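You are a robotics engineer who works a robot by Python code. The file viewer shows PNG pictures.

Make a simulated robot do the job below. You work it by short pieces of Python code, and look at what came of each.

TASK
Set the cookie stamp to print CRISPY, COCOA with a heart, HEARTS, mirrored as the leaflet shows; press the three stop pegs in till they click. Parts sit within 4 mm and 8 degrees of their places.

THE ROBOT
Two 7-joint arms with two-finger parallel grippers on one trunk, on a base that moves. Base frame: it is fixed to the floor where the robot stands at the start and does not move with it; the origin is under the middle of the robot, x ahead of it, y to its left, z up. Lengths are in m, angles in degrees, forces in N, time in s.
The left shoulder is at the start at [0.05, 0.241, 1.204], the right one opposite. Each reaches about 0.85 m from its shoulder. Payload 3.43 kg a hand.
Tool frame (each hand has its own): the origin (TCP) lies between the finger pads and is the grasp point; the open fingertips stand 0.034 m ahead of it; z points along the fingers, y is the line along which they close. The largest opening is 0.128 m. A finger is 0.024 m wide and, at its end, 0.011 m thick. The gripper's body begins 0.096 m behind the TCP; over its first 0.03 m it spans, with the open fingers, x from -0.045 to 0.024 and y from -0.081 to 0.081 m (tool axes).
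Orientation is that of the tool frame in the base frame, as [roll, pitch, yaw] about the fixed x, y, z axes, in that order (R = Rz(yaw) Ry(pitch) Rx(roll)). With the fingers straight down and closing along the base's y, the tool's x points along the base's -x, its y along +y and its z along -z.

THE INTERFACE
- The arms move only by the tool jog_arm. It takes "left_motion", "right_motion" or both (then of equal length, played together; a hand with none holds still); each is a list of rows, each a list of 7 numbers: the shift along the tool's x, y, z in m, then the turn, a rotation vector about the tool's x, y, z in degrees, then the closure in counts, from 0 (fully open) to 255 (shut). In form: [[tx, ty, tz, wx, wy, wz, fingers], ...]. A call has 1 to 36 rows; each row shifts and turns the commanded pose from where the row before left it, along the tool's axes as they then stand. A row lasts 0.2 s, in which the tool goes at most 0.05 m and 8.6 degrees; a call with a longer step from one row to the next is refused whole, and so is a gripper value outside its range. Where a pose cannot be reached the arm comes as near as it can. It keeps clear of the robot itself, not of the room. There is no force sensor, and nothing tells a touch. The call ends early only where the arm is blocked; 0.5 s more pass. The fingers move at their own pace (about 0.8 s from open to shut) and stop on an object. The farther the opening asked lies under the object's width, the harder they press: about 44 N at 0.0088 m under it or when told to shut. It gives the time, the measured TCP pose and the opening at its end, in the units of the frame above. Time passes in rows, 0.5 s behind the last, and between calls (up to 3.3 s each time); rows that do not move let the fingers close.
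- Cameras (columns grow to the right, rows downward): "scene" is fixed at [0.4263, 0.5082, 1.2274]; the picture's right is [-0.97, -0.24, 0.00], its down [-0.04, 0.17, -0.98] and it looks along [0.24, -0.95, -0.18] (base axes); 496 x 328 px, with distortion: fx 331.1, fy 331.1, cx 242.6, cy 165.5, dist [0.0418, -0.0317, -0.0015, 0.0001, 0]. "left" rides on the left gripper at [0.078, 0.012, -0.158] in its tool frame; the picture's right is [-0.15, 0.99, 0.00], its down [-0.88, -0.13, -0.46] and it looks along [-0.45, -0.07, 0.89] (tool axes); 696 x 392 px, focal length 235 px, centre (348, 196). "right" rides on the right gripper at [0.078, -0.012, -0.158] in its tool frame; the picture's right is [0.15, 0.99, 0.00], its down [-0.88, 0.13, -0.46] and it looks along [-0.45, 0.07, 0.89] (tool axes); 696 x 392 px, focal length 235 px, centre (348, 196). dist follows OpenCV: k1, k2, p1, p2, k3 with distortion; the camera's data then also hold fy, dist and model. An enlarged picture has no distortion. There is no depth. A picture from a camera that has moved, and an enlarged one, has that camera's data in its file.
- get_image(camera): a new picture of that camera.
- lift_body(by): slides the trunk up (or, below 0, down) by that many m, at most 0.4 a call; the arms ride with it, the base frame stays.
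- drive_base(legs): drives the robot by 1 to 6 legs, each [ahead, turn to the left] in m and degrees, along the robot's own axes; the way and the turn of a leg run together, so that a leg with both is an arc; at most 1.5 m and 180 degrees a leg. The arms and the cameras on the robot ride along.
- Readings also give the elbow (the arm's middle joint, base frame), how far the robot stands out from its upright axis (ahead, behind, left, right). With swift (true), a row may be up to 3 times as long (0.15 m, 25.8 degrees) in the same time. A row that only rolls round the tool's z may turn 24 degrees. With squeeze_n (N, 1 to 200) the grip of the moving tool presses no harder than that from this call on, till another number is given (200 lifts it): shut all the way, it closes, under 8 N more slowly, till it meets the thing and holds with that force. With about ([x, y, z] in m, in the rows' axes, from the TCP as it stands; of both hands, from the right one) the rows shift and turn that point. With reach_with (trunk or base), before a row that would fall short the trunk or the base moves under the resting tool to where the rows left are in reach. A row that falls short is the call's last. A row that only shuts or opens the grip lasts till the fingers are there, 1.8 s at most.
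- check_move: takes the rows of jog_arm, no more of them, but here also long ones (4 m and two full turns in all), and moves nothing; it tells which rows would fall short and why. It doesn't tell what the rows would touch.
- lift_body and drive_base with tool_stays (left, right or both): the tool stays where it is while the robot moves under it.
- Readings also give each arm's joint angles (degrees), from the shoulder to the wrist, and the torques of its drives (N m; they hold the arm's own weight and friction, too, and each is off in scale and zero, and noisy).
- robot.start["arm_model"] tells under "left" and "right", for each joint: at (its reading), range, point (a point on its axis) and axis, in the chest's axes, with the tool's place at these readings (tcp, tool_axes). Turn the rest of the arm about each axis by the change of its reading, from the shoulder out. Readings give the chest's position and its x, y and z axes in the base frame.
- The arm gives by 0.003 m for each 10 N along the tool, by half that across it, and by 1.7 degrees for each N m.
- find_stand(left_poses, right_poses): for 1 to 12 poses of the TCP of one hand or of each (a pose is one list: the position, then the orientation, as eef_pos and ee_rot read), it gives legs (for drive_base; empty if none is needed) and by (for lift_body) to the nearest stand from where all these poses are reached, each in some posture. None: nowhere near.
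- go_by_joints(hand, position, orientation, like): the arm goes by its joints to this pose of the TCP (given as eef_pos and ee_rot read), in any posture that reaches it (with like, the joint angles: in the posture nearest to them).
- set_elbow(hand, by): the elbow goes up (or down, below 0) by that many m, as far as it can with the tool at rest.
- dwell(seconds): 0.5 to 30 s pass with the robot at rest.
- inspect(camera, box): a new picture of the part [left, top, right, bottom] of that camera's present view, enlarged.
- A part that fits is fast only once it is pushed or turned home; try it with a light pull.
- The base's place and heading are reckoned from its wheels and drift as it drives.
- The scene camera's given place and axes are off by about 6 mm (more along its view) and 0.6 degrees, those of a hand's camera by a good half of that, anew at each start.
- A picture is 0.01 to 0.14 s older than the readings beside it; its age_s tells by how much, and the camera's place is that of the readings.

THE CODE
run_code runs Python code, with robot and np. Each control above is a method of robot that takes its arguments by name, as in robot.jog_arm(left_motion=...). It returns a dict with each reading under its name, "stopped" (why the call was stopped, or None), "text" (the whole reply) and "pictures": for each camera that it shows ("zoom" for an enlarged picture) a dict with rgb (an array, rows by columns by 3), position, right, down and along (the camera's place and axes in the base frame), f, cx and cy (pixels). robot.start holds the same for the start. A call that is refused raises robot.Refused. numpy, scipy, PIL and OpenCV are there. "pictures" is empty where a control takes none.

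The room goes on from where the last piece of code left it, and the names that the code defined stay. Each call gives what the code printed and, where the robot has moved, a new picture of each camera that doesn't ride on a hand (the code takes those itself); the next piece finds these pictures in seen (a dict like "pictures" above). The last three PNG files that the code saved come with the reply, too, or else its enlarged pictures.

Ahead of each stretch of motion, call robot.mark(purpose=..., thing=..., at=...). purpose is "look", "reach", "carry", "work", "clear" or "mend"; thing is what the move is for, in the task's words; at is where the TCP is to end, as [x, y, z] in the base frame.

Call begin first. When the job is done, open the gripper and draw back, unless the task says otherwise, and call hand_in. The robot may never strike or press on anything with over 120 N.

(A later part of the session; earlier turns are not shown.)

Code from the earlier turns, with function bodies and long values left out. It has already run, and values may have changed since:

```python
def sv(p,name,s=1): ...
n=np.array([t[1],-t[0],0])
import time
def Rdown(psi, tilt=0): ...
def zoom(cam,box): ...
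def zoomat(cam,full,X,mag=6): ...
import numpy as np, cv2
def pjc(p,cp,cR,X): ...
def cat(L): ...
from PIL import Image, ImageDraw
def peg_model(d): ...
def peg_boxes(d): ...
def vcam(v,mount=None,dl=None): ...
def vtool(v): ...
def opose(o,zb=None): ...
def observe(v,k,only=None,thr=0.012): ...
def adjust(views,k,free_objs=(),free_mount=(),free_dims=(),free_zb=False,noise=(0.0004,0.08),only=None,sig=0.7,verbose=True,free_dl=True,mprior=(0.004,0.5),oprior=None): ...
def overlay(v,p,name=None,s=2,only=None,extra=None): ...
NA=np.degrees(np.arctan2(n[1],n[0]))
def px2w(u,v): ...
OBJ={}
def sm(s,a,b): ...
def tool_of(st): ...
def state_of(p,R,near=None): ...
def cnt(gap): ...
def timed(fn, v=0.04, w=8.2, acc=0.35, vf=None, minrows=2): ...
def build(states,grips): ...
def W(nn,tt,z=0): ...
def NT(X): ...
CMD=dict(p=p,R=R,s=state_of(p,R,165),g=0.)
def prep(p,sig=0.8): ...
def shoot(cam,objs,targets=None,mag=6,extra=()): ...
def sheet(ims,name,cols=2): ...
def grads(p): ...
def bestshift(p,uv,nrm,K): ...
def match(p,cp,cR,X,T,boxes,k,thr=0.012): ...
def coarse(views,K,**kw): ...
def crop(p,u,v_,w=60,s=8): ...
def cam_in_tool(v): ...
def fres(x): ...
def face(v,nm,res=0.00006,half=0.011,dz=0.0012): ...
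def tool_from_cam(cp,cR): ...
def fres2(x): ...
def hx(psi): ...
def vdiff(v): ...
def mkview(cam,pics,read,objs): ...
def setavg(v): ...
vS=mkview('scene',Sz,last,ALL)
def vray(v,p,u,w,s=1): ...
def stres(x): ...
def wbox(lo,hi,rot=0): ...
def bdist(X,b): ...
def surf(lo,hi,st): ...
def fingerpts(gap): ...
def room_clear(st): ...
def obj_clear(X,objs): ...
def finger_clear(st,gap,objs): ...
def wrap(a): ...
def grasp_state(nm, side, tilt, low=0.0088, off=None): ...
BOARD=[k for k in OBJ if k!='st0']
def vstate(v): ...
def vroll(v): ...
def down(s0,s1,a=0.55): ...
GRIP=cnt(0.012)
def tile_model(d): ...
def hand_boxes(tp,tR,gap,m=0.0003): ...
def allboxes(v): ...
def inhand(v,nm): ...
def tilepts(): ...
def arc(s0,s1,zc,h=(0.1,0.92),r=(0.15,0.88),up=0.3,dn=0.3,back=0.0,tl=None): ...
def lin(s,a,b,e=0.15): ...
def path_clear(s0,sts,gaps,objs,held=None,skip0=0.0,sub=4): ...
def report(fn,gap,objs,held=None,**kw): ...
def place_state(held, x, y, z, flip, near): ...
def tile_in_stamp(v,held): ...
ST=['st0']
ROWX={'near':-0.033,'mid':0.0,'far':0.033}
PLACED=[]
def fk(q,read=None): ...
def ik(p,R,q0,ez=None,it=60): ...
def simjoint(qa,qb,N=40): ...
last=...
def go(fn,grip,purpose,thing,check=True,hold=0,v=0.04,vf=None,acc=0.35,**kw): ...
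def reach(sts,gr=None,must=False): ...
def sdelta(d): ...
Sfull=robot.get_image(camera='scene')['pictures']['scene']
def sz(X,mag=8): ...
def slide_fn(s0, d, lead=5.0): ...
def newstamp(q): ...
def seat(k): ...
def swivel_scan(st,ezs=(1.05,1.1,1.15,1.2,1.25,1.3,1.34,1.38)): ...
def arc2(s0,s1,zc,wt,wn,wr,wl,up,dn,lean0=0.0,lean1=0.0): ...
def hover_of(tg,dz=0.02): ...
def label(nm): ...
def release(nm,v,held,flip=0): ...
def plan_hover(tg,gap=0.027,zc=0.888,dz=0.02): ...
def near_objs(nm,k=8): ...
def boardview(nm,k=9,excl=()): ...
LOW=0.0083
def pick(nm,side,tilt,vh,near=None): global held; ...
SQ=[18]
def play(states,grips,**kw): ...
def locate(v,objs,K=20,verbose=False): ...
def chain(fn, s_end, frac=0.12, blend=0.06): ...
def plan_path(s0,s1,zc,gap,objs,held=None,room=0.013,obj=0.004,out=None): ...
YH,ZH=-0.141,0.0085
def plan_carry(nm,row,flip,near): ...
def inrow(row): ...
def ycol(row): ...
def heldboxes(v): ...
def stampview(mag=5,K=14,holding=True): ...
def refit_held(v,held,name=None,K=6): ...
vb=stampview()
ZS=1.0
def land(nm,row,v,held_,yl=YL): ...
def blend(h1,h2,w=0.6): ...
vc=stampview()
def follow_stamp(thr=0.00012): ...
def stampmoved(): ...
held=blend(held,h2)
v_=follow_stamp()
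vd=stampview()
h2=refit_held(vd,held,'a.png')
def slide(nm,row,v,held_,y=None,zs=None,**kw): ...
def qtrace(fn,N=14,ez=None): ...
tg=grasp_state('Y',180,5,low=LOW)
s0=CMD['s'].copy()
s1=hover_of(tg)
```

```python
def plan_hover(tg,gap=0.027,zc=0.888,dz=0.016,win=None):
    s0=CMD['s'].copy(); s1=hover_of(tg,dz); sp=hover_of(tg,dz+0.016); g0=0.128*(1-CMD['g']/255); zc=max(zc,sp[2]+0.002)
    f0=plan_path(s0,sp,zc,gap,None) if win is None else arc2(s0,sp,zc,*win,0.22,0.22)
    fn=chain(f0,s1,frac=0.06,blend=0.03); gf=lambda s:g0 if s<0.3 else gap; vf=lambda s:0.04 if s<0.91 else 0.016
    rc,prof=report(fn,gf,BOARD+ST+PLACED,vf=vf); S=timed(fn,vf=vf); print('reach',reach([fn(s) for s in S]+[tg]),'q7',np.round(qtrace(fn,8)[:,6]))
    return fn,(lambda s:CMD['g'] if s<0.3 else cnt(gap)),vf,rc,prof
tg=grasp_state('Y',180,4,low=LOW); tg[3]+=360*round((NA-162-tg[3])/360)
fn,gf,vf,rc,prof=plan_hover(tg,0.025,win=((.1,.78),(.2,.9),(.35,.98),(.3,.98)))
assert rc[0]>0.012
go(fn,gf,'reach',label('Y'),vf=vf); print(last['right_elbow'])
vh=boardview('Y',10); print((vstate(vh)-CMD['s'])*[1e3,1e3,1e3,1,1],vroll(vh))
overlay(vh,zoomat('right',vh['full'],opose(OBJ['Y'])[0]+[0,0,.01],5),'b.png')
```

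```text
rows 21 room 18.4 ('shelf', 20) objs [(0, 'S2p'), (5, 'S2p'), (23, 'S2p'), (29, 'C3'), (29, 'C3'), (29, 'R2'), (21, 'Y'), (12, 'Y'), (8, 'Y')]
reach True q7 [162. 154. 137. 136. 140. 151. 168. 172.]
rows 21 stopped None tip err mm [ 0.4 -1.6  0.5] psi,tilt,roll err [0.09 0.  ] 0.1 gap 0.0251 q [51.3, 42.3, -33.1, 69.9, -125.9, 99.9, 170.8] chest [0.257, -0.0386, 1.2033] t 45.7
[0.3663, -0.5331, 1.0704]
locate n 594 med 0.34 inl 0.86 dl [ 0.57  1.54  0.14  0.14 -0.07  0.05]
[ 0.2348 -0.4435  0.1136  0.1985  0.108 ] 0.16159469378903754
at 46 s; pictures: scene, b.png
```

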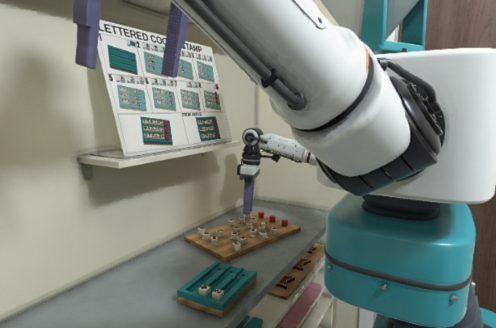

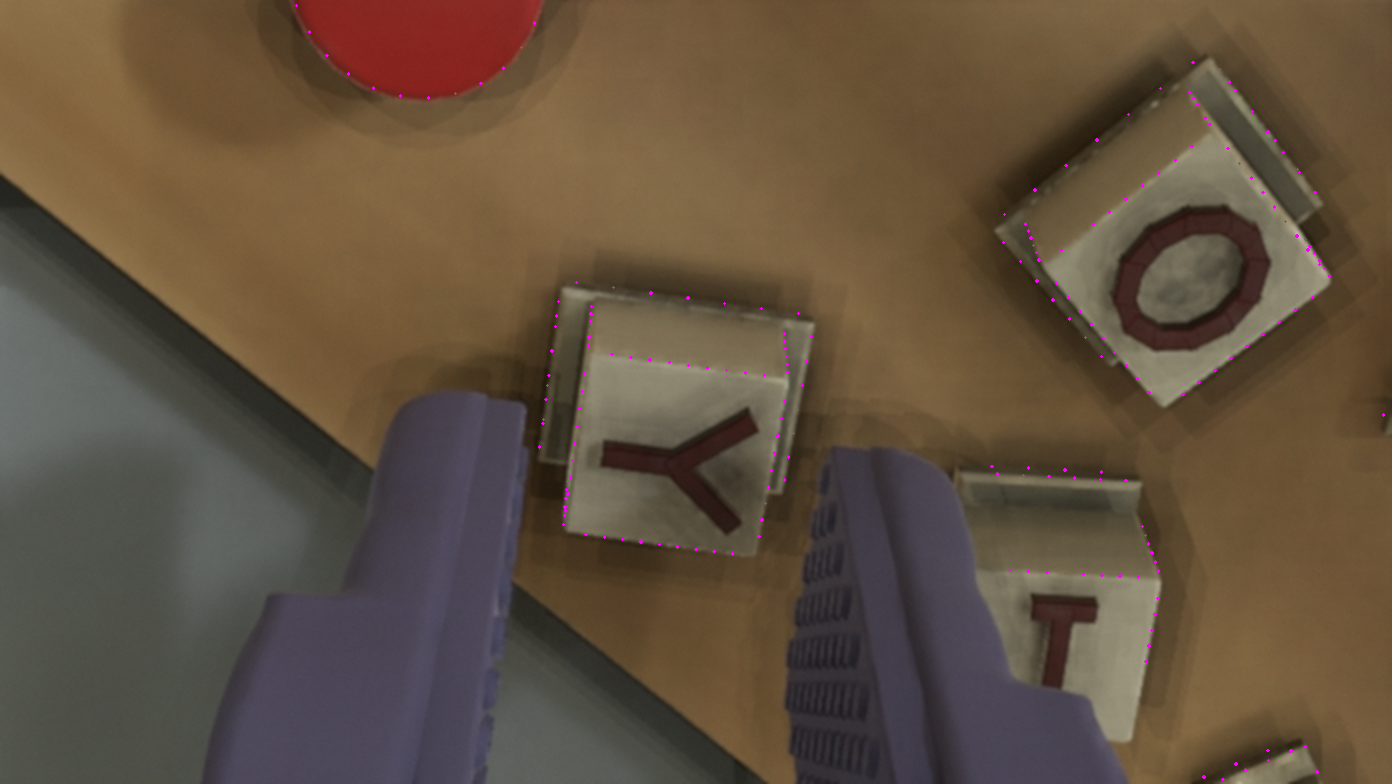

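```python
vg=pick('Y',180,4,vh)
fn,vf=plan_carry('Y','far',False,NA+93); print(np.round(qtrace(fn,10)[:,6]))
```

```text
clear of others 4.5 I room 17.5
rows 6 stopped None tip err mm [ 0.7 -1.7  0.3] psi,tilt,roll err [-0.12  0.11] 0.0 gap 0.017 q [50.2, 41.8, -33.5, 68.7, -126.4, 97.8, 170.9] chest [0.257, -0.0387, 1.2034] t 47.6
locate n 465 med 0.34 inl 0.83 dl [ 0.83  0.43  0.7   0.05 -0.06 -0.03]
actual-target [ 0.14 -0.87  0.47 -0.33  0.11] 0.1
held [ 5.73 -0.23 43.22] moved [ 0.11 -1.06  0.   -0.31] n 42 med 0.19
path [[0.07, 0.5], [0.32, 0.98], [0.07, 0.98]] room 5.3
rows 38 room 5.2 ('shelf', 20) objs [(8, 'I'), (10, 'I'), (12, 'O1'), (12, 'O1'), (12, 'T'), (12, 'T'), (12, 'T'), (12, 'O2'), (12, 'O2'), (12, 'O2'), (12, 'O2'), (12, 'O2'), (12, 'O2'), (17, 'O2'), (20, 'R2'), (18, 'R2'), (16, 'R2'), (17, 'R2'), (18, 'R2'), (14, 'C3'), (13, 'C3'), (15, 'C3'), (16, 'C3'), (17, 'C3'), (19, 'C3'), (22, 'C3'), (27, 'C3'), (26, 'st3'), (23, 'st3'), (21, 'st3'), (19, 'st3'), (12, 'st3'), (6, 'st3'), (4, 'st3')]
place psi 93 tilt 4.1 reach right hand would fall short: row 3, 4 (row 3: joint 6, 7 at its end (1 is at the shoulder); short by 0.063 m and 3.0 degrees; another posture of the arm reaches the last pose; with reach_with the robot looks for a place from which the rows are in reach)
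[171. 179. 190. 179. 141. 101.  61.  19. -18. -21.]
at 48 s; pictures: scene, a.png
```

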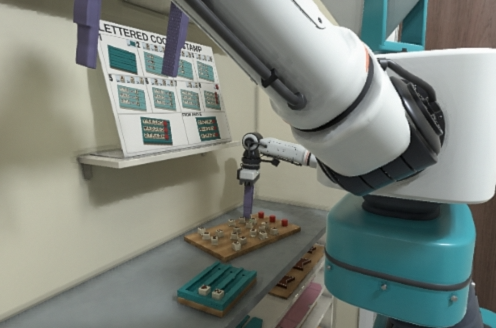

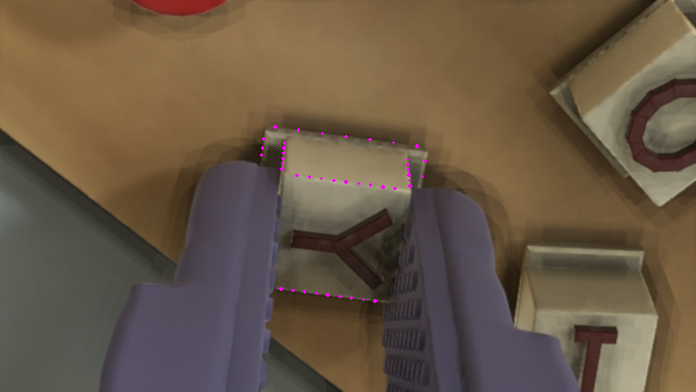

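```python
code11=r'''
def q7_of(st,ez):
    p,R=tool_of(st); Wc=p-R[:,2]*0.236; C=np.array(last['chest axes']).T; Sh=np.array(last['chest position'])+C@np.array([0.05,-0.2412,0])
    d=Wc-Sh; L=np.linalg.norm(d); u=d/L; a=(0.3107**2-0.3007**2+L*L)/(2*L); r=np.sqrt(max(1e-6,0.3107**2-a*a))
    e1=np.cross(u,[0,0,1.]); e1/=np.linalg.norm(e1); e2=np.cross(e1,u); c=Sh+u*a; k=np.clip((ez-c[2])/(r*e2[2]),-1,1)
    f=Wc-(c+r*(k*e2+np.sqrt(1-k*k)*e1)); ft=R.T@f; q=-np.degrees(np.arctan2(ft[1],ft[0])); ref=np.degrees(np.arctan2(f[1],f[0]))-st[3]
    return q+360*round((ref-q)/360)
def arc3(s0,s1,zc,P,up,dn,out):
    f0=arc2(s0,s1,zc,P[0:2],P[2:4],P[4:6],P[6:8],up,dn)
    def fn(s):
        st=f0(s); st[:3]+=out*(1-(1-min(1,s/up))**2)*(1-sm(s,up,0.7))-n*P[8]*np.sin(np.pi*sm(s,up*0.4,1))**2
        return st
    return fn
def plan_path(s0,s1,zc,gap,objs,held=None,room=0.016,out=None,iters=250):
    turn=abs(s1[3]-s0[3]); up=dn=0.3 if turn<70 else (0.22 if turn<140 else 0.16); a=up*0.42; b=1-dn*0.1
    out=np.zeros(3) if out is None else out; ez=min(max(last['right_elbow'][2],1.07),1.2); S=np.linspace(0,1,37)
    lim=min(room,room_clear(s0)[0]-0.0005,room_clear(s1)[0]-0.0005); ql=max(166,abs(q7_of(s0,ez))+0.5,abs(q7_of(s1,ez))+0.5)
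    P0=np.array([a,b]*4+[0.])
    def cost(P):
        fn=arc3(s0,s1,zc,P,up,dn,out); X=np.array([fn(s) for s in S]); D=np.diff(X,axis=0); dl=np.linalg.norm(D[:,:3],axis=1)
        rows=np.maximum(dl/0.04,np.hypot(D[:,3],D[:,4])/8.2).sum()
        rc=np.array([room_clear(x)[0] for x in X]); q=np.array([abs(q7_of(x,ez)) for x in X])
        return rows+12*dl.sum()+1.5*np.abs(P-P0)[:8].sum()+3000*max(0,lim-rc.min())+300*np.maximum(0,lim-rc).mean()+2*max(0,q.max()-ql),rc.min(),q.max(),fn
    best=(cost(P0),P0); rng=np.random.default_rng(0)
    if best[0][1]<lim or best[0][2]>ql:
        for i in range(iters):
            P=best[1].copy(); m=rng.random(9)<0.3; P+=m*rng.normal(0,1,9)*np.r_[[0.16]*8,0.025]*(1.3-i/iters)
            for j in range(0,8,2): P[j]=np.clip(P[j],a*(0.7 if j==2 else 1),0.7); P[j+1]=np.clip(P[j+1],P[j]+0.25,b)
            P[8]=np.clip(P[8],0,0.08); c=cost(P)
            if c[0]<best[0][0]: best=(c,P)
    print('path',np.round(best[1],2).tolist(),'room',round(best[0][1]*1000,1),'q7max',round(best[0][2]))
    return best[0][3]
'''
open('/workdir/runs/start0/mot5.py','w').write(code11); exec(code11)
print(q7_of(CMD['s'],last['right_elbow'][2]),last['right_joint angles'][6])
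t0=time.time(); fn,vf=plan_carry('Y','far',False,NA+93); print(np.round(qtrace(fn,10)[:,6]),time.time()-t0)
for s_ in np.linspace(0,1,11): print(NT(fn(s_)),round(fn(s_)[3]-NA))
```

```text
168.0629511446391 170.9
path [0.09, 0.98, 0.05, 0.69, 0.07, 0.98, 0.07, 0.98, 0.04] room 16.8 q7max 169
rows 36 room 16.6 ('shelf', 17) objs [(8, 'I'), (10, 'I'), (18, 'O1'), (14, 'O1'), (12, 'O1'), (12, 'O1'), (12, 'O1'), (12, 'O1'), (12, 'O1'), (12, 'L'), (12, 'L'), (12, 'T'), (12, 'T'), (12, 'T'), (12, 'O2'), (12, 'O2'), (12, 'O2'), (13, 'O2'), (18, 'O2'), (28, 'O2'), (27, 'C3'), (25, 'C3'), (26, 'C3'), (29, 'C3'), (29, 'st3'), (24, 'st3'), (20, 'st3'), (11, 'st3'), (6, 'st3'), (4, 'st3')]
place psi 93 tilt 4.1 reach True
[169. 152. 127. 105.  84.  61.  32.   1. -21. -21.] 8.67088532447815
[ 0.8144 -0.3685  0.8439] -162
[ 0.8105 -0.3687  0.8712] -161
[ 0.7917 -0.354   0.8749] -139
[ 0.7562 -0.3199  0.8749] -104
[ 0.7097 -0.2726  0.8749] -70
[ 0.6717 -0.2181  0.8749] -36
[ 0.6604 -0.1626  0.8749] -2
[ 0.6727 -0.1123  0.8749] 32
[ 0.683  -0.0732  0.8749] 66
[ 0.6854 -0.0515  0.8741] 90
[ 0.6844 -0.027   0.8617] 93
at 48 s; pictures: scene
```

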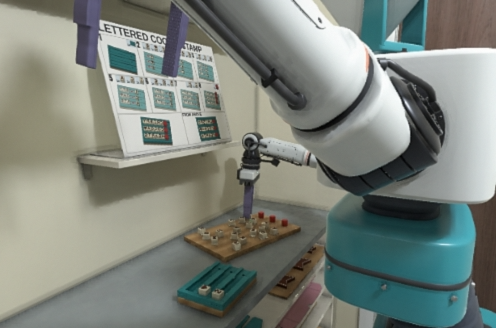

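```python
def fmt(c): return np.round(c,2).tolist()
def insert(nm,row,y=None):
    global held,vb,vc,vd,h2
    follow_stamp(); vb=stampview(); h2=refit_held(vb,held); cur=tile_in_stamp(vb,h2); print('hover',fmt(cur))
    if np.linalg.norm(h2[0]-held[0])>0.0008 or abs(cur[0]-ROWX[row]*1000)>3.5 or np.abs(cur[3:]).max()>1.5 or cur[2]<5.5: refit_held(vb,held,'a.png'); raise RuntimeError('look')
    held=blend(held,h2); land(nm,row,vb,held)
    follow_stamp(); vc=stampview(); h2=refit_held(vc,held); cur=tile_in_stamp(vc,h2); print('in bay',fmt(cur))
    if np.linalg.norm(h2[0]-held[0])>0.0006 or abs(cur[0]-ROWX[row]*1000)>0.85 or np.abs(cur[3:]).max()>1.5 or cur[2]>2.2: refit_held(vc,held,'a.png'); raise RuntimeError('look')
    held=blend(held,h2); slide(nm,row,vc,held,y); endcheck()
def endcheck():
    global vd,h2
    v_=follow_stamp(); vd=stampview(); h2=refit_held(vd,held); print('end',fmt(tile_in_stamp(vd,h2)))
    heldboxes(vd); p=zoomat('right',vd['full'],OBJ['_h']['q'][:3],4)
    sheet([overlay(vd,p,s=1,only=['_h']),Image.fromarray(np.asarray(v_['pics'][0]['rgb'])).resize((600,392))],'a.png')
go(fn,GRIP,'carry',label('Y'),vf=vf)
insert('Y','far')
```

```text
rows 36 stopped None tip err mm [ 0.4 -0.6 -0.4] psi,tilt,roll err [-0.25  0.19] -0.1 gap 0.017 q [71.6, 20.1, -81.0, 97.6, -108.0, 98.8, -17.0] chest [0.2567, -0.0389, 1.2035] t 55.2
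stamp moved (its axes) mm [-0.03 -0.   -0.  ] deg -0.03 inl 0.98
locate n 270 med 0.26 inl 0.9 dl [0.48 0.77 0.69 0.06 0.07 0.01]
held shift mm [ 0.13 -0.   -0.04] turn [0.03 0.05 0.05] n 42 med 0.38
hover [34.46, -140.25, 8.78, -0.21, -0.17, -0.25]
rows 5 stopped None tip err mm [ 0.9 -1.4 -0.1] psi,tilt,roll err [-0.02  0.09] -0.0 gap 0.017 q [71.2, 16.9, -81.9, 95.5, -108.8, 98.2, -16.3] chest [0.2566, -0.039, 1.2035] t 56.5
stamp moved (its axes) mm [-0.04  0.01 -0.  ] deg -0.02 inl 0.96
locate n 256 med 0.28 inl 0.89 dl [-0.51  0.61  0.72 -0.04  0.08 -0.01]
held shift mm [ 0.01  0.02 -0.03] turn [ 0.05  0.06 -0.14] n 42 med 0.48
in bay [32.68, -121.28, 1.53, -0.15, -0.33, 0.28]
slide [  0.33 111.89  -0.52  -0.18]
rows 16 stopped None tip err mm [-0.6 -2.7 -0. ] psi,tilt,roll err [0.16 0.09] -0.0 gap 0.017 q [72.6, -3.0, -83.6, 77.5, -109.5, 97.3, -13.8] chest [0.2567, -0.039, 1.2035] t 59.9
stamp moved (its axes) mm [-0.02  1.57 -0.  ] deg 0.65 inl 0.96
locate n 169 med 0.37 inl 0.82 dl [1.13 0.71 1.01 0.14 0.09 0.03]
held shift mm [ 0.   -0.01 -0.05] turn [ 0.   -0.05 -0.15] n 35 med 0.39
end [33.43, -11.89, 1.62, -0.18, -0.24, -0.42]
at 60 s; pictures: scene, a.png
```

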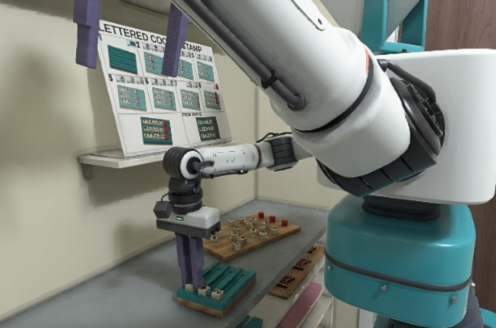

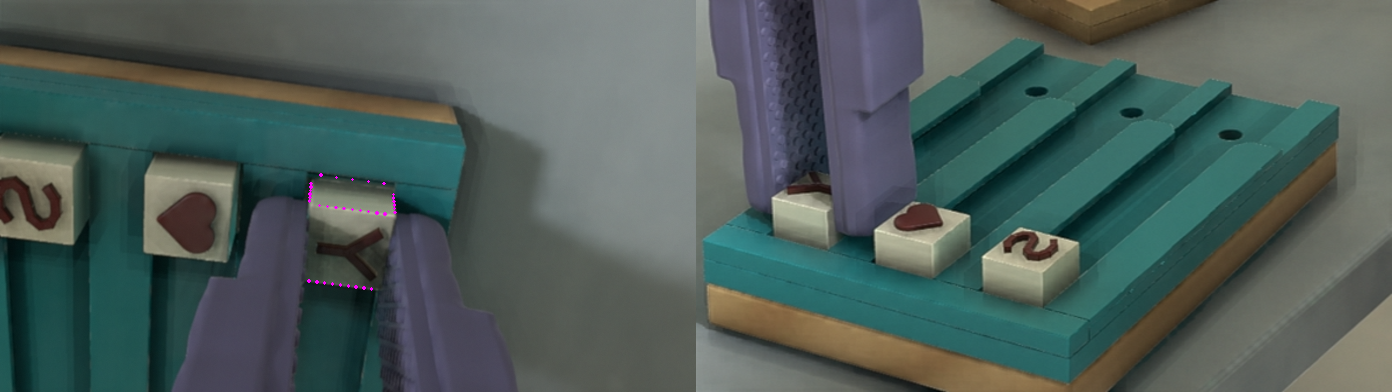

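```python
ZS=0.6
release('Y',vd,h2)
def tgt(nm,side,tl,psi):
    tg=grasp_state(nm,side,tl,low=LOW); tg[3]+=360*round((NA+psi-tg[3])/360); return tg
def info(nm,side,tl,psi,gap=0.026):
    tg=tgt(nm,side,tl,psi); f=finger_clear(tg,gap,[k for k in BOARD if k!=nm])
    print(nm,side,tl,'psi',round(tg[3]-NA),'room',[round(room_clear(x)[0]*1000) for x in (tg,hover_of(tg,.032),tg+[0,0,.031,0,0])],'fingers',round(f[0]*1000,1),f[1],'q7',round(q7_of(tg,1.1)))
info('A2',180,0,154); info('A1',180,4,118); info('A1',180,8,118); info('T',180,0,108)
for tl in (-19,-22,-25): info('P',180,tl,74)
```

```text
rows 1 stopped None tip err mm [-0.7 -2.6  0.1] psi,tilt,roll err [-0.35  0.19] -0.1 gap 0.0211 q [72.6, -3.0, -83.5, 77.5, -109.5, 97.4, -13.4] chest [0.2567, -0.0389, 1.2035] t 60.7
A2 180 0 psi 154 room [87, 89, 89] fingers 4.4 T q7 -118
A1 180 4 psi 118 room [12, 17, 16] fingers 10.7 N q7 -75
A1 180 8 psi 118 room [21, 25, 23] fingers 10.6 N q7 -72
T 180 0 psi 108 room [49, 52, 52] fingers 3.0 A2 q7 -75
P 180 -19 psi 74 room [13, 14, 12] fingers 13.8 S1 q7 -52
P 180 -22 psi 74 room [17, 17, 14] fingers 14.0 A1 q7 -54
P 180 -25 psi 74 room [20, 19, 17] fingers 12.1 A1 q7 -57
at 61 s; pictures: scene
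```

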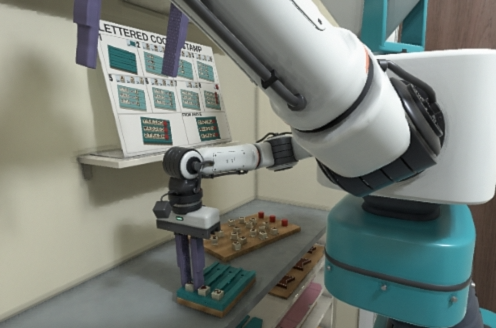

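```python
_release=release
def release(nm,v,held_,flip=0):
    cur=tile_in_stamp(v,held_); y=cur[1]/1000
    for k in sorted([k for k in PLACED if abs(OBJ[k]['in'][0]-cur[0]/1000)<0.005],key=lambda k:OBJ[k]['in'][1]):
        y=max(OBJ[k]['in'][1],y+0.018); OBJ[k]['in'][1]=y; seat(k)
    _release(nm,v,held_,flip)
def ycol(row): return -0.0091-0.018*len(inrow(row))
def fetch(nm,side,tl,psi,gap=0.026,room=0.012):
    global vh,vg
    tg=tgt(nm,side,tl,psi); fn,gf,vf,rc,prof=plan_hover(tg,gap)
    assert rc[0]>room and min(d for d,k in prof[2:])>0.004
    go(fn,gf,'reach',label(nm),vf=vf)
    vh=boardview(nm,10); print('hover err',fmt((vstate(vh)-CMD['s'])*[1e3,1e3,1e3,1,1]))
    vg=pick(nm,side,tl,vh); assert 0.016<last['right_finger_gap']<0.0182
def plan_carry(nm,row,flip,near):
    s0=CMD['s'].copy(); x=ROWX[row]
    s1=place_state(held,x,YH,ZH,flip,near); sp=place_state(held,x,YH-0.022,ZH+0.011,flip,near)
    zc=max(s0[2]+0.031,sp[2]+0.002); out=hx(s0[3])*0.03*np.tan(np.radians(s0[4]))*0.6
    f0=plan_path(s0,sp,zc,0.017,None,out=out); fn=chain(f0,s1,frac=0.07,blend=0.03)
    vf=lambda s:0.04 if s<0.9 else 0.018
    rc,prof=report(fn,0.017,BOARD+ST+PLACED,held,vf=vf); S=timed(fn,vf=vf)
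    ok=reach([fn(s) for s in S]+[place_state(held,x,y,0,flip,near) for y in np.linspace(-0.12,ycol(row),3)])
    print('place psi',round(s1[3]-NA),'tilt',round(s1[4],1),'reach',ok)
    assert ok is True and rc[0]>0.011 and min(d for d,k in prof)>0.0025
    return fn,vf
def bring(nm,row,flip,near):
    fn,vf=plan_carry(nm,row,flip,NA+near); go(fn,GRIP,'carry',label(nm),vf=vf); insert(nm,row)
fetch('A2',180,0,154)
bring('A2','mid',False,93)
```

```text
path [0.13, 0.97, 0.13, 0.97, 0.13, 0.97, 0.13, 0.97, 0.0] room 70.2 q7max 118
rows 15 room 70.2 ('shelf', 3) objs [(0, 'Yp'), (6, 'Yp'), (22, 'Yp'), (20, 'A2'), (12, 'A2'), (8, 'A2')]
reach True q7 [ -14.  -19.  -31.  -47.  -69.  -92. -111. -114.]
rows 15 stopped None tip err mm [ 1.1 -2.1  0.7] psi,tilt,roll err [-0.09 -0.  ] 0.0 gap 0.0262 q [68.9, 66.3, -77.5, 108.7, -100.1, 86.1, -112.0] chest [0.2578, -0.0388, 1.2008] t 64.0
locate n 403 med 0.26 inl 0.87 dl [-0.01  0.16  0.68  0.01 -0.03 -0.04]
hover err [1.0, -1.1, 1.72, -0.14, 0.01]
clear of others 3.8 T room 86.9
rows 6 stopped None tip err mm [-0.8 -1.3  1. ] psi,tilt,roll err [-0.33 -0.09] 0.0 gap 0.0171 q [66.9, 65.9, -78.4, 108.1, -101.7, 83.9, -111.8] chest [0.2579, -0.0387, 1.2008] t 66.2
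locate n 235 med 0.26 inl 0.82 dl [ 0.89 -0.49  0.69  0.07 -0.01  0.04]
actual-target [-0.39 -0.12 -0.06 -0.14 -0.12] 0.02
held [ 4.34 -0.15 42.25] moved [-0.37 -0.31  0.   -0.15] n 37 med 0.3
path [0.13, 0.97, 0.13, 0.97, 0.13, 0.97, 0.13, 0.97, 0.0] room 87.2 q7max 116
rows 12 room 87.2 ('shelf', 4) objs [(6, 'T'), (8, 'T'), (13, 'O2'), (12, 'O2'), (17, 'O2'), (29, 'C3'), (24, 'st4'), (11, 'st4'), (6, 'st4'), (4, 'st4')]
place psi 93 tilt -0.1 reach True
rows 12 stopped None tip err mm [ 1.2 -0.6  0.6] psi,tilt,roll err [0.19 0.02] 0.0 gap 0.0171 q [69.3, 24.9, -79.5, 106.8, -107.6, 96.5, -14.2] chest [0.2579, -0.0387, 1.2005] t 68.9
stamp moved (its axes) mm [-0.04  0.02 -0.  ] deg 0.01 inl 0.98
locate n 279 med 0.26 inl 0.89 dl [-0.49  0.29  0.88  0.07  0.03 -0.09]
held shift mm [ 0.12 -0.02 -0.01] turn [-0.02  0.11  0.03] n 40 med 0.2
hover [2.0, -140.29, 9.89, 0.05, 0.01, 0.02]
rows 5 stopped None tip err mm [ 0.5 -1.1  1.5] psi,tilt,roll err [0.21 0.02] 0.0 gap 0.0171 q [68.6, 21.6, -80.7, 104.9, -108.9, 95.9, -12.7] chest [0.2578, -0.0388, 1.2005] t 70.3
stamp moved (its axes) mm [-0.06  0.02 -0.  ] deg -0.01 inl 0.94
locate n 257 med 0.26 inl 0.82 dl [-0.15  0.75  0.57  0.02 -0.04 -0.  ]
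held shift mm [-0.02 -0.   -0.03] turn [-0.03  0.05 -0.07] n 40 med 0.31
in bay [-0.4, -121.16, 0.69, 0.1, -0.01, 0.07]
slide [ 0.4  94.05 -0.08 -0.06]
rows 15 stopped None tip err mm [ 0.9 -1.4  0.6] psi,tilt,roll err [0.27 0.02] 0.0 gap 0.0171 q [69.8, 4.9, -82.4, 92.0, -110.0, 96.0, -8.7] chest [0.2579, -0.0387, 1.2005] t 73.3
stamp moved (its axes) mm [-0.1   0.09 -0.  ] deg 0.04 inl 0.97
locate n 140 med 0.31 inl 0.82 dl [-0.06  0.47  0.98  0.18 -0.05  0.04]
held shift mm [-0.14  0.1   0.03] turn [0.01 0.01 0.19] n 26 med 0.49
end [0.29, -27.99, 0.81, 0.12, 0.25, 0.13]
at 73 s; pictures: scene, a.png
```

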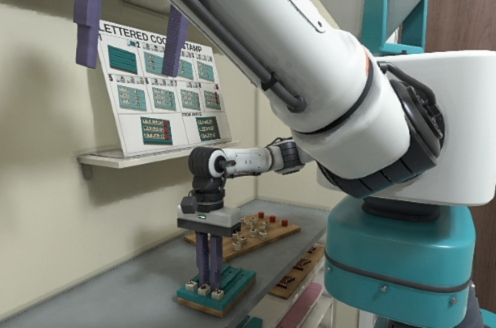

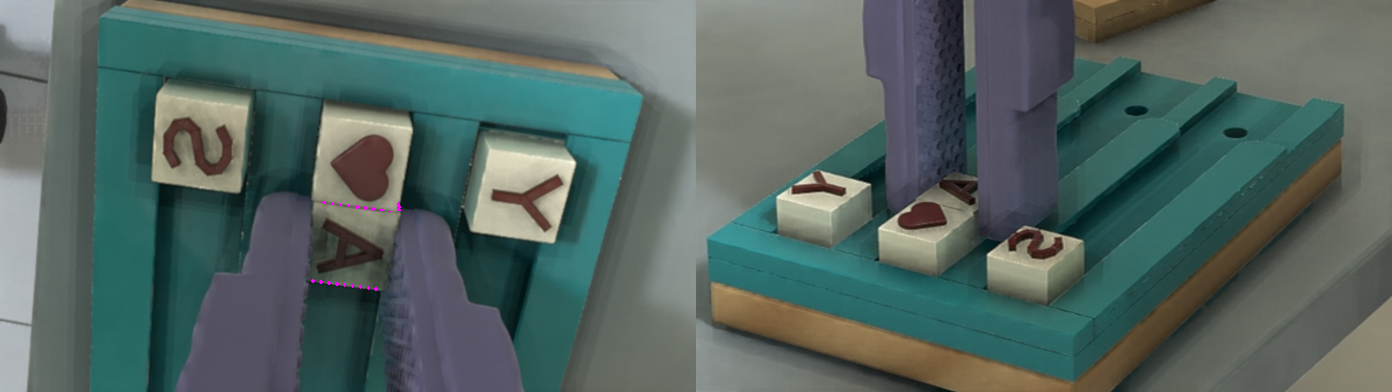

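```python
def ycol(row): return -0.0087-0.018*len(inrow(row))
release('A2',vd,h2)
fetch('T',180,0,108)
bring('T','near',False,93)
```

```text
rows 1 stopped None tip err mm [ 0.9 -1.2  0.7] psi,tilt,roll err [-0.33 -0.18] 0.0 gap 0.0223 q [69.8, 4.9, -82.4, 92.0, -110.1, 96.0, -8.2] chest [0.2579, -0.0387, 1.2005] t 74.1
path [0.13, 0.97, 0.13, 0.97, 0.13, 0.97, 0.13, 0.97, 0.0] room 48.8 q7max 75
rows 14 room 49.2 ('shelf', 10) objs [(0, 'A2p'), (5, 'A2p'), (23, 'A2p'), (21, 'T'), (12, 'T'), (8, 'T')]
reach True q7 [ -8. -11. -17. -29. -44. -59. -70. -72.]
rows 14 stopped None tip err mm [ 1.2 -1.9 -0. ] psi,tilt,roll err [-0.07 -0.2 ] -0.1 gap 0.0263 q [67.9, 59.8, -74.1, 99.5, -101.2, 88.6, -69.5] chest [0.2578, -0.0388, 1.2005] t 77.3
locate n 550 med 0.26 inl 0.91 dl [ 0.3  -0.39  0.42 -0.05  0.02 -0.07]
hover err [1.75, -1.33, 0.83, -0.22, -0.06]
clear of others 12.4 L room 49.2
rows 6 stopped None tip err mm [ 1.5 -3.   0.2] psi,tilt,roll err [ 0.12 -0.16] -0.1 gap 0.0173 q [66.3, 59.6, -74.9, 99.2, -102.4, 86.6, -69.9] chest [0.2579, -0.0387, 1.2005] t 79.4
locate n 392 med 0.23 inl 0.91 dl [-0.81  0.05  0.98 -0.07 -0.01 -0.07]
actual-target [-0.06 -0.28  0.8   0.26  0.02] -0.15
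held [ 4.8  -0.14 43.1 ] moved [-0.25  0.01  0.    0.27] n 40 med 0.3
path [0.13, 0.97, 0.13, 0.97, 0.13, 0.97, 0.13, 0.97, 0.0] room 51.4 q7max 73
rows 11 room 51.4 ('shelf', 0) objs [(10, 'S1'), (9, 'S1'), (11, 'O2'), (12, 'O2'), (27, 'R2'), (28, 'st5'), (11, 'st5'), (6, 'st5'), (4, 'st5')]
place psi 93 tilt 0.0 reach True
rows 11 stopped None tip err mm [ 2.3 -2.7  1.4] psi,tilt,roll err [-0.24 -0.12] -0.1 gap 0.0173 q [66.9, 26.2, -78.5, 113.8, -108.6, 98.7, -9.0] chest [0.2579, -0.0388, 1.2005] t 82.3
stamp moved (its axes) mm [ 0.   -0.06 -0.  ] deg -0.03 inl 0.97
locate n 282 med 0.29 inl 0.93 dl [ 0.01  1.67  0.43  0.07 -0.06  0.14]
held shift mm [ 0.09  0.   -0.02] turn [ 0.03  0.13 -0.02] n 42 med 0.29
hover [-30.83, -140.64, 10.18, 0.19, 0.16, -0.07]
rows 5 stopped None tip err mm [ 2.6 -2.2  0.5] psi,tilt,roll err [-0.31 -0.12] -0.1 gap 0.0173 q [66.3, 22.7, -79.8, 111.8, -110.1, 98.3, -7.5] chest [0.2578, -0.0388, 1.2005] t 83.6
stamp moved (its axes) mm [ 0.05 -0.04 -0.  ] deg -0.0 inl 0.94
locate n 260 med 0.25 inl 0.91 dl [-0.38  0.67  1.19  0.09  0.01 -0.03]
held shift mm [-0.01  0.03 -0.03] turn [ 0.02  0.12 -0.04] n 42 med 0.29
in bay [-32.99, -120.94, 1.33, 0.19, 0.12, -0.2]
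slide [ 0.   94.23 -0.71  0.15]
rows 15 stopped None tip err mm [ 0.5 -1.4  1.8] psi,tilt,roll err [ 0.05 -0.12] -0.1 gap 0.0173 q [67.5, 5.6, -82.0, 99.0, -111.4, 98.5, -3.4] chest [0.2579, -0.0387, 1.2005] t 86.7
stamp moved (its axes) mm [-0.35  0.21 -0.  ] deg -0.27 inl 0.93
locate n 136 med 0.35 inl 0.93 dl [0.35 0.31 0.59 0.07 0.01 0.1 ]
held shift mm [-0.25  0.31  0.02] turn [-0.05 -0.05  0.14] n 31 med 0.47
end [-32.84, -28.19, 0.49, 0.07, 0.25, 0.56]
at 87 s; pictures: scene, a.png
```

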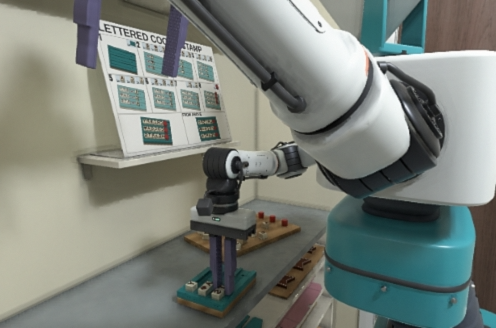

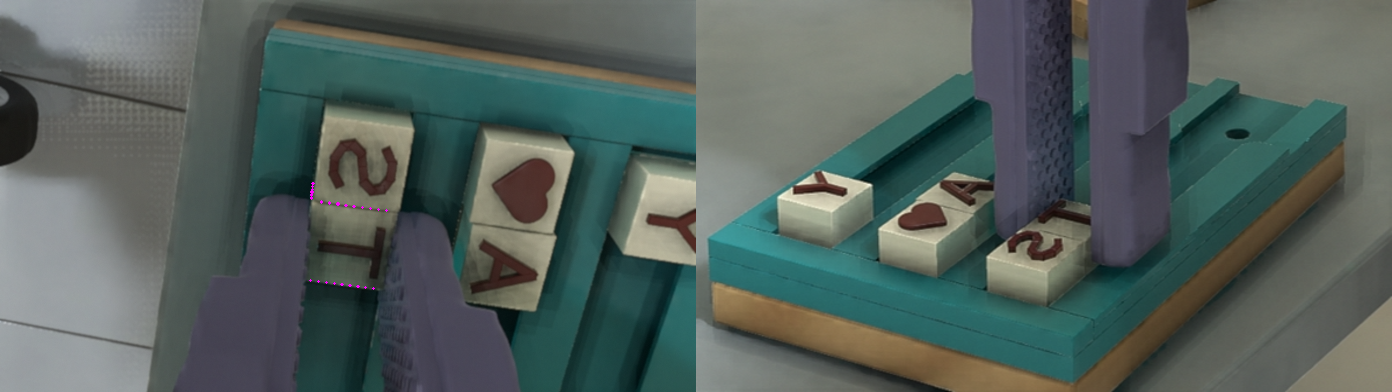

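```python
release('T',vd,h2)
fetch('P',180,-23,74,gap=0.027)
Image.open('a.png').save('b.png')
bring('P','far',False,93)
```

```text
rows 1 stopped None tip err mm [ 0.4 -1.4  1.7] psi,tilt,roll err [ 0.05 -0.12] -0.1 gap 0.0214 q [67.5, 5.6, -82.1, 99.0, -111.4, 98.5, -3.4] chest [0.2579, -0.0387, 1.2005] t 87.5
path [0.13, 0.97, 0.13, 0.97, 0.13, 0.97, 0.13, 0.97, 0.0] room 17.2 q7max 54
rows 14 room 17.4 ('shelf', 12) objs [(0, 'Tp'), (5, 'Tp'), (22, 'Tp'), (29, 'P'), (24, 'P'), (15, 'P'), (11, 'P')]
reach True q7 [ -3.  -3.  -8. -18. -31. -42. -49. -51.]
rows 14 stopped None tip err mm [-1.  -1.2  0.9] psi,tilt,roll err [-0.25 -0.  ] 0.0 gap 0.0269 q [59.5, 57.7, -62.9, 87.0, -88.3, 74.7, -50.5] chest [0.2561, -0.0397, 1.2043] t 90.7
locate n 480 med 0.28 inl 0.88 dl [ 0.35 -0.29  0.25  0.04  0.03 -0.02]
hover err [0.99, -1.35, 1.04, -0.28, 0.03]
clear of others 13.1 A1 room 18.3
rows 6 stopped None tip err mm [-0.3 -0.4  1.2] psi,tilt,roll err [0.07 0.13] 0.0 gap 0.0173 q [58.2, 56.4, -63.6, 86.0, -89.2, 73.0, -51.4] chest [0.2561, -0.0396, 1.2043] t 92.9
locate n 420 med 0.28 inl 0.89 dl [ 1.04 -1.36 -0.26  0.07 -0.01 -0.05]
actual-target [ 0.62 -0.08  0.23  0.26  0.03] 0.01
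held [-5.28 -0.57 46.12] moved [0.09 0.14 0.   0.26] n 17 med 0.59
path [0.13, 0.97, 0.13, 0.97, 0.13, 0.97, 0.13, 0.97, 0.0] room 18.9 q7max 55
rows 10 room 19.4 ('shelf', 0) objs [(14, 'A1'), (19, 'S1'), (11, 'A1'), (12, 'A1'), (12, 'C3'), (12, 'C3'), (29, 'st6'), (11, 'st6'), (6, 'st6'), (4, 'st6')]
place psi 93 tilt -23.0 reach True
rows 10 stopped None tip err mm [ 2.3 -1.1  1.7] psi,tilt,roll err [-0.3  -0.23] -0.18 gap 0.0172 q [62.1, 38.3, -70.9, 105.0, -98.5, 76.4, -31.6] chest [0.2572, -0.039, 1.2029] t 95.5
stamp moved (its axes) mm [ 0.1  -0.08 -0.  ] deg -0.07 inl 0.97
locate n 303 med 0.38 inl 0.89 dl [ 0.41 -0.19 -0.41  0.24 -0.07  0.07]
held shift mm [ 0.02  0.   -0.03] turn [-0.  0. -0.] n 17 med 0.69
hover [35.63, -140.78, 10.13, -0.21, 0.48, -0.18]
rows 5 stopped None tip err mm [ 1.1 -2.3  0.6] psi,tilt,roll err [ 0.1  -0.03] 0.0 gap 0.0172 q [61.6, 35.3, -72.3, 104.4, -100.9, 75.8, -29.7] chest [0.2571, -0.039, 1.2029] t 97.0
stamp moved (its axes) mm [ 0.02 -0.01 -0.  ] deg 0.02 inl 0.96
locate n 265 med 0.33 inl 0.83 dl [ 0.22  1.36  0.93  0.03  0.   -0.  ]
held shift mm [ 0.03 -0.   -0.02] turn [-0.  0. -0.] n 17 med 0.69
in bay [32.63, -120.94, 0.87, 0.01, 0.01, 0.26]
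slide [ 0.37 94.25 -0.26 -0.18]
rows 15 stopped None tip err mm [ 1.1 -3.3  2.6] psi,tilt,roll err [ 0.28 -0.03] 0.0 gap 0.0172 q [63.5, 20.0, -75.3, 97.1, -105.9, 76.0, -21.3] chest [0.2569, -0.039, 1.2029] t 100.1
stamp moved (its axes) mm [ 0.07  0.12 -0.  ] deg 0.23 inl 0.98
locate n 115 med 0.3 inl 0.77 dl [-0.54  1.19 -0.15  0.03  0.01  0.04]
held shift mm [-0.09  0.   -0.06] turn [-0.    0.    0.01] n 17 med 0.23
end [32.42, -28.33, 0.94, -0.04, 0.08, 0.04]
at 100 s; pictures: scene, b.png, a.png
```

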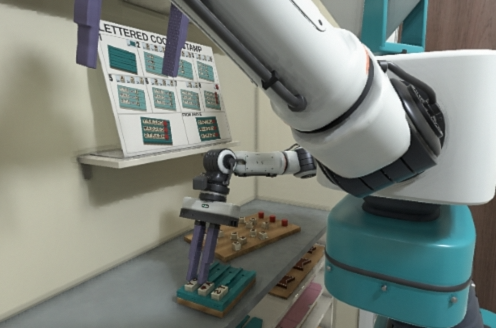

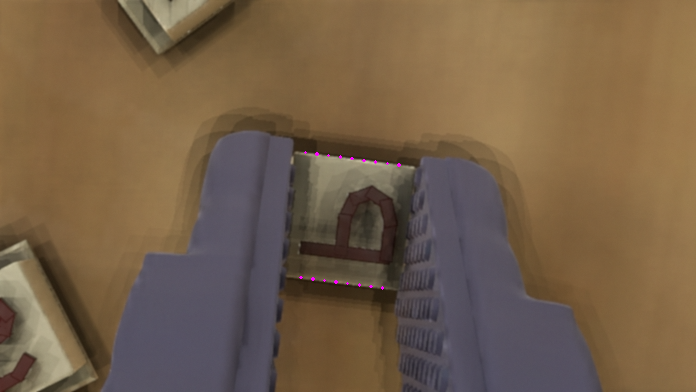

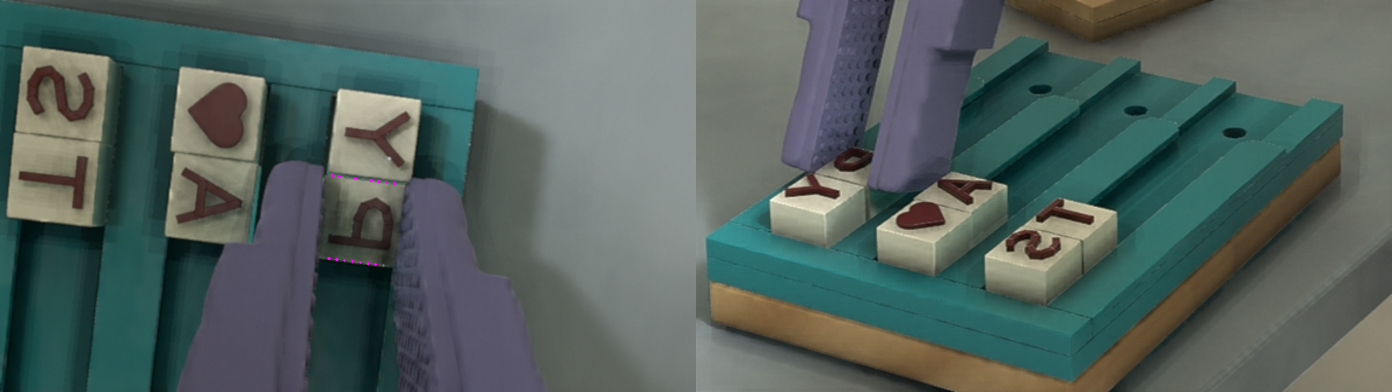

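```python
import inspect as _i
release('P',vd,h2)
def pick(nm,side,tilt,vh,tg=None):
    global held
    if tg is None: tg=grasp_state(nm,side,tilt,low=LOW)
    tg=tg.copy(); tg[3]+=360*round((CMD['s'][3]-tg[3])/360)
    act=vstate(vh); s0=CMD['s'].copy(); s1=s0+tg-act; s1[2]-=0.0003
    oth=[k for k in BOARD if k!=nm]; gap=last['right_finger_gap']
    fc=min(finger_clear(act+(tg-act)*u,gap,oth) for u in np.linspace(0,1,7)); print('clear of others',round(fc[0]*1000,1),fc[1],'room',round(room_clear(tg)[0]*1000,1))
    if fc[0]<0.0012: raise RuntimeError('too near')
    y=Rdown(tg[3],0)[:,1]; d=s1-s0; dy=(d[:3]@y)*y
    def fn(s):
        r=s0+d*s; r[:3]+=dy*(min(1,s/0.5)-s); r[3:]=s0[3:]+d[3:]*min(1,s/0.5); return r
    S=timed(fn,v=0.012); sts=[fn(s) for s in S]; reach(sts,must=True)
    robot.mark(purpose='reach',thing=label(nm),at=tool_of(s1)[0].tolist())
    play(sts+[sts[-1]]*2,[CMD['g']]*(len(sts)+1)+[GRIP],squeeze_n=SQ[0])
    v=boardview(nm,9,excl=[nm]); print('actual-target',np.round((vstate(v)-tg)*[1e3,1e3,1e3,1,1],2),round(vroll(v),2))
    c_,R=opose(OBJ[nm]); tp,tR=vtool(v); hp=tR.T@(c_-tp); hp[1]=-0.00012; c2=tp+tR@hp
    q0=OBJ[nm]['q'].copy(); q0[:2]=c2[:2]; q0[3]+=wrap(vstate(v)[3]-side-q0[3])
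    OBJ['_g']=dict(kind='tile',onboard=True,q=q0.copy()); pz=zoomat('right',v['full'],c_+[0,0,0.008])
    w=dict(v); w['objs']=['_g']+oth; w['pics']=[pz]
    for k in (5,2): r=adjust([w],k,only=['_g'],free_objs=['_g'],free_dl=False,verbose=False,oprior={'_g':(q0,np.array([.001,.001,.001,.3]))})
    held=inhand(v,'_g'); print('held',np.round(held[0]*1000,2),'moved',np.round((OBJ['_g']['q']-OBJ[nm]['q'])*[1e3,1e3,0,1],2),'n',r['n'],'med',round(r['med'],2))
    overlay(w,pz,'b.png',s=1,only=['_g']); BOARD.remove(nm); return v
for tl in (-12,-8,8,12,15): info('R2',180,tl,-11)
for tl in (-20,-23,-26): info('O1',180,tl,68)
for tl in (-12,-8,12): info('S1',180,tl,18)
info('S1',0,0,198)
```

```text
rows 1 stopped None tip err mm [ 0.8 -2.5 -0.6] psi,tilt,roll err [ 0.18 -0.03] 0.0 gap 0.0232 q [63.5, 19.9, -75.4, 97.2, -106.0, 76.0, -21.1] chest [0.2572, -0.0389, 1.2028] t 101.7
R2 180 -12 psi -11 room [30, 28, 24] fingers 4.1 C3 q7 69
R2 180 -8 psi -11 room [19, 13, 10] fingers 4.2 C3 q7 66
R2 180 8 psi -11 room [12, 6, 7] fingers 4.1 C3 q7 55
R2 180 12 psi -11 room [-6, -5, -1] fingers 4.1 C3 q7 52
R2 180 15 psi -11 room [-19, -18, -14] fingers 4.0 C3 q7 50
O1 180 -20 psi 68 room [19, 17, 12] fingers 6.2 I q7 -62
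O1 180 -23 psi 68 room [26, 23, 16] fingers 4.6 I q7 -64
O1 180 -26 psi 68 room [35, 31, 23] fingers 4.0 I q7 -66
S1 180 -12 psi 18 room [31, 29, 25] fingers 3.3 O2 q7 24
S1 180 -8 psi 18 room [20, 14, 11] fingers 3.6 O2 q7 23
S1 180 12 psi 18 room [-8, -6, -3] fingers 3.4 O2 q7 17
S1 0 0 psi 198 room [44, 47, 47] fingers 4.5 O2 q7 -159
at 102 s; pictures: scene
```

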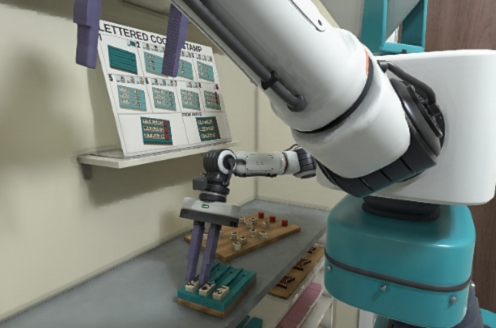

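```python
REL=213.
fetch('R2',180,-11,-11,gap=0.025)
bring('R2','near',False,93)
```

```text
path [0.09, 0.98, 0.09, 0.98, 0.09, 0.98, 0.09, 0.98, 0.0] room 24.0 q7max 65
rows 17 room 24.7 ('shelf', 15) objs [(0, 'A2p'), (6, 'A2p'), (22, 'A2p'), (28, 'A2p'), (23, 'C3'), (13, 'R2'), (10, 'R2')]
reach True q7 [-19.  -4.  15.  30.  42.  54.  66.  68.]
rows 17 stopped None tip err mm [ 0.9 -0.4  0.8] psi,tilt,roll err [-0.13 -0.  ] -0.2 gap 0.0252 q [57.8, 46.8, -65.1, 113.4, -120.0, 94.8, 69.9] chest [0.2572, -0.039, 1.2029] t 105.5
locate n 686 med 0.31 inl 0.87 dl [-0.05 -0.14 -0.42 -0.03  0.05  0.02]
hover err [2.2, -1.6, 1.2, -0.11, 0.06]
clear of others 4.5 C3 room 26.8
rows 6 stopped None tip err mm [-0.1 -0.7  0.7] psi,tilt,roll err [-0.23  0.06] -0.2 gap 0.017 q [56.0, 46.7, -66.1, 112.7, -122.1, 92.8, 69.8] chest [0.2572, -0.0389, 1.2028] t 107.6
locate n 564 med 0.32 inl 0.87 dl [ 0.43 -0.35  0.48 -0.07 -0.02  0.04]
actual-target [-0.72  0.39 -0.42 -0.03  0.03] -0.1
held [ 2.8  -0.05 44.9 ] moved [-0.2   0.2   0.   -0.04] n 30 med 0.34
path [0.09, 0.98, 0.09, 0.98, 0.09, 0.98, 0.09, 0.98, 0.0] room 27.8 q7max 67
rows 17 room 28.8 ('shelf', 0) objs [(8, 'C3'), (11, 'C3'), (15, 'C3'), (13, 'C3'), (12, 'C3'), (13, 'C3'), (14, 'C3'), (22, 'C3'), (25, 'st8'), (20, 'st8'), (11, 'st8'), (6, 'st8'), (4, 'st8')]
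place psi 93 tilt -11.0 reach True
rows 17 stopped None tip err mm [ 1.  -2.3  1.4] psi,tilt,roll err [ 0.03 -0.03] 0.1 gap 0.017 q [63.3, 35.5, -75.4, 118.3, -107.0, 88.0, -14.6] chest [0.2583, -0.0397, 1.2034] t 111.5
stamp moved (its axes) mm [-3.08  0.47 -0.  ] deg 0.8 inl 0.98
locate n 281 med 0.31 inl 0.91 dl [ 0.15  0.47  0.17  0.08 -0.04  0.03]
held shift mm [ 0.11 -0.06 -0.  ] turn [0.02 0.01 0.11] n 30 med 0.38
hover [-30.76, -141.16, 9.29, 0.16, 0.17, -0.7]
rows 5 stopped None tip err mm [ 0.6 -1.7  1.4] psi,tilt,roll err [0.07 0.07] -0.1 gap 0.017 q [62.9, 31.8, -76.8, 116.5, -108.8, 87.7, -13.2] chest [0.2584, -0.0396, 1.2034] t 112.8
stamp moved (its axes) mm [ 0.02 -0.01 -0.  ] deg -0.02 inl 0.93
locate n 261 med 0.31 inl 0.91 dl [ 0.43  0.39  0.04  0.14 -0.07  0.03]
held shift mm [-0.   -0.03 -0.04] turn [0.03 0.   0.02] n 30 med 0.49
in bay [-32.43, -120.91, 0.8, 0.1, 0.15, -0.15]
slide [-0.58 76.21 -0.19  0.11]
rows 13 stopped None tip err mm [ 1.4 -2.1  0.9] psi,tilt,roll err [-0.16  0.07] -0.0 gap 0.017 q [64.1, 17.7, -79.1, 108.9, -111.4, 89.1, -6.8] chest [0.2585, -0.0397, 1.2034] t 115.7
stamp moved (its axes) mm [ 3.16 -0.53 -0.  ] deg -3.15 inl 0.92
locate n 126 med 0.43 inl 0.81 dl [ 0.04  0.66  0.88  0.07 -0.03 -0.02]
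held shift mm [ 0.05  0.04 -0.04] turn [ 0.02 -0.    0.07] n 25 med 0.5
end [-33.01, -46.37, 0.92, 0.07, 0.1, 2.83]
at 116 s; pictures: scene, b.png, a.png
```

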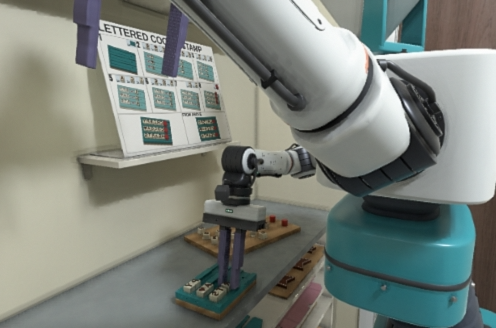

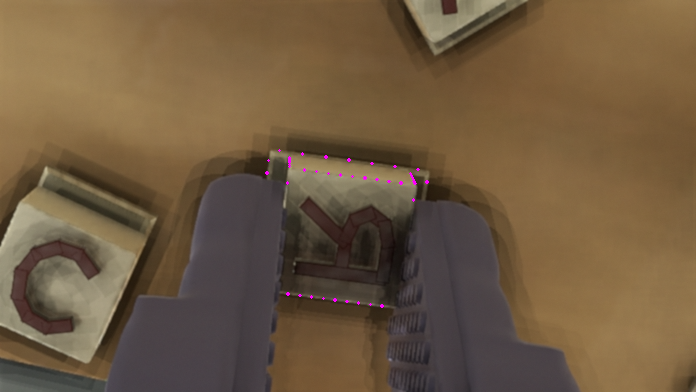

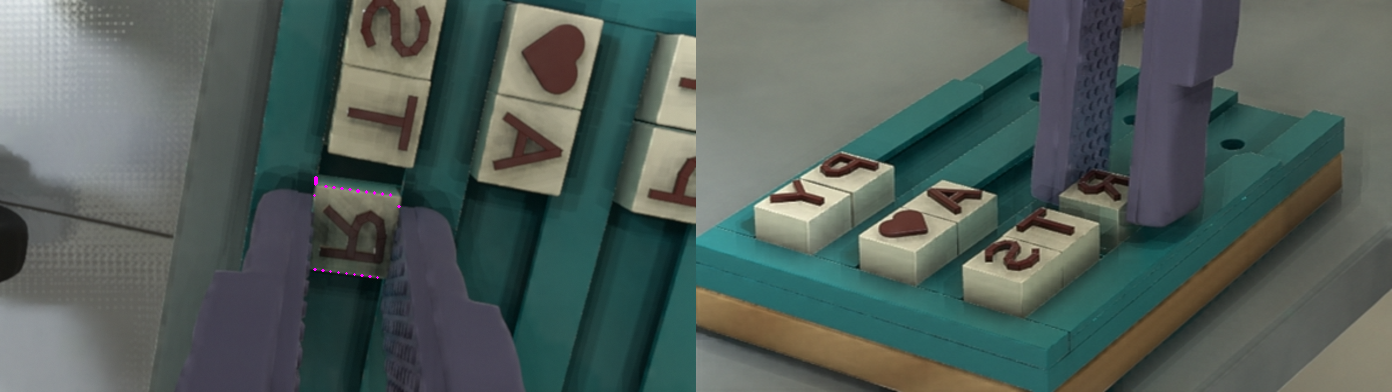

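```python
def stampmoved(K=0):
    q0=OBJ[ST[0]]['q'].copy(); c_,R=opose(OBJ[ST[0]]); cp,cR=vcam(vS); u,w=pjc(Sfull,cp,cR,(c_+R@[0,-.068,0])[None])[0]
    v=mkview('scene',[zoom('scene',[u-47,w-28,u+47,w+34])],last,ST+PLACED); OBJ['_s']=dict(kind='stamp',q=q0.copy()); v['objs']=['_s']+PLACED
    kw_=dict(only=['_s'],free_objs=['_s'],verbose=False,oprior={'_s':(q0,np.array([.01,.01,1e-5,5]))}); best=None
    for dy in (0,0.004,0.008,0.012):
        OBJ['_s']['q']=q0+np.r_[R@[0,dy,0],0]
        for k in (10,6,3,2): r=adjust([v],k,**kw_)
        sc=r['n']*r['inl']
        if best is None or sc>best[0]+2: best=(sc,OBJ['_s']['q'].copy(),r)
    OBJ['_s']['q']=best[1]; r=best[2]
    d=OBJ['_s']['q']-q0; print('stamp moved (its axes) mm',np.round(R.T@d[:3]*1000,2),'deg',round(d[3],2),'n',r['n'],'inl',round(r['inl'],2)); return v
v_=follow_stamp(); overlay(v_,v_['pics'][0],'a.png',s=3,only=['_s'])
vd=stampview(); h2=refit_held(vd,held,'b.png'); print('end',fmt(tile_in_stamp(vd,h2)))
for k in [k for k in OBJ if k.startswith('st')]: print(k,NT(OBJ[k]['q']),OBJ[k]['q'][3])
heldboxes(vd); sv(sz(OBJ['_h']['q'][:3]+[0,0,.005],10),'c.png',2)
```

```text
stamp moved (its axes) mm [-0.16  6.4  -0.  ] deg 0.07 n 220 inl 0.95
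locate n 173 med 0.33 inl 0.84 dl [-0.03  0.77  0.85  0.06 -0.04  0.06]
held shift mm [ 0.06  0.04 -0.03] turn [-0.01  0.    0.07] n 25 med 0.34
end [-33.0, -52.64, 0.89, 0.1, 0.08, 2.82]
st0 [0.6439 0.1157 0.8433] -13.043936718620479
st1 [0.644  0.1164 0.8436] -13.483736826494235
st2 [0.6437 0.1167 0.8436] -13.460972275586103
st3 [0.6443 0.1173 0.8436] -13.941834126733024
st4 [0.6442 0.1189 0.8436] -13.290073328919735
st5 [0.6441 0.119  0.8436] -13.249167500419597
st6 [0.6437 0.1192 0.8436] -13.520994705453203
st7 [0.6438 0.1191 0.8436] -13.588870132932117
st8 [0.6439 0.1192 0.8436] -13.359923480948106
st9 [0.6408 0.1195 0.8436] -12.561413066045546
st10 [0.644  0.1192 0.8436] -15.716343628144607
st11 [0.6437 0.1256 0.8436] -15.648997829761878
at 116 s; pictures: a.png, b.png, c.png
```

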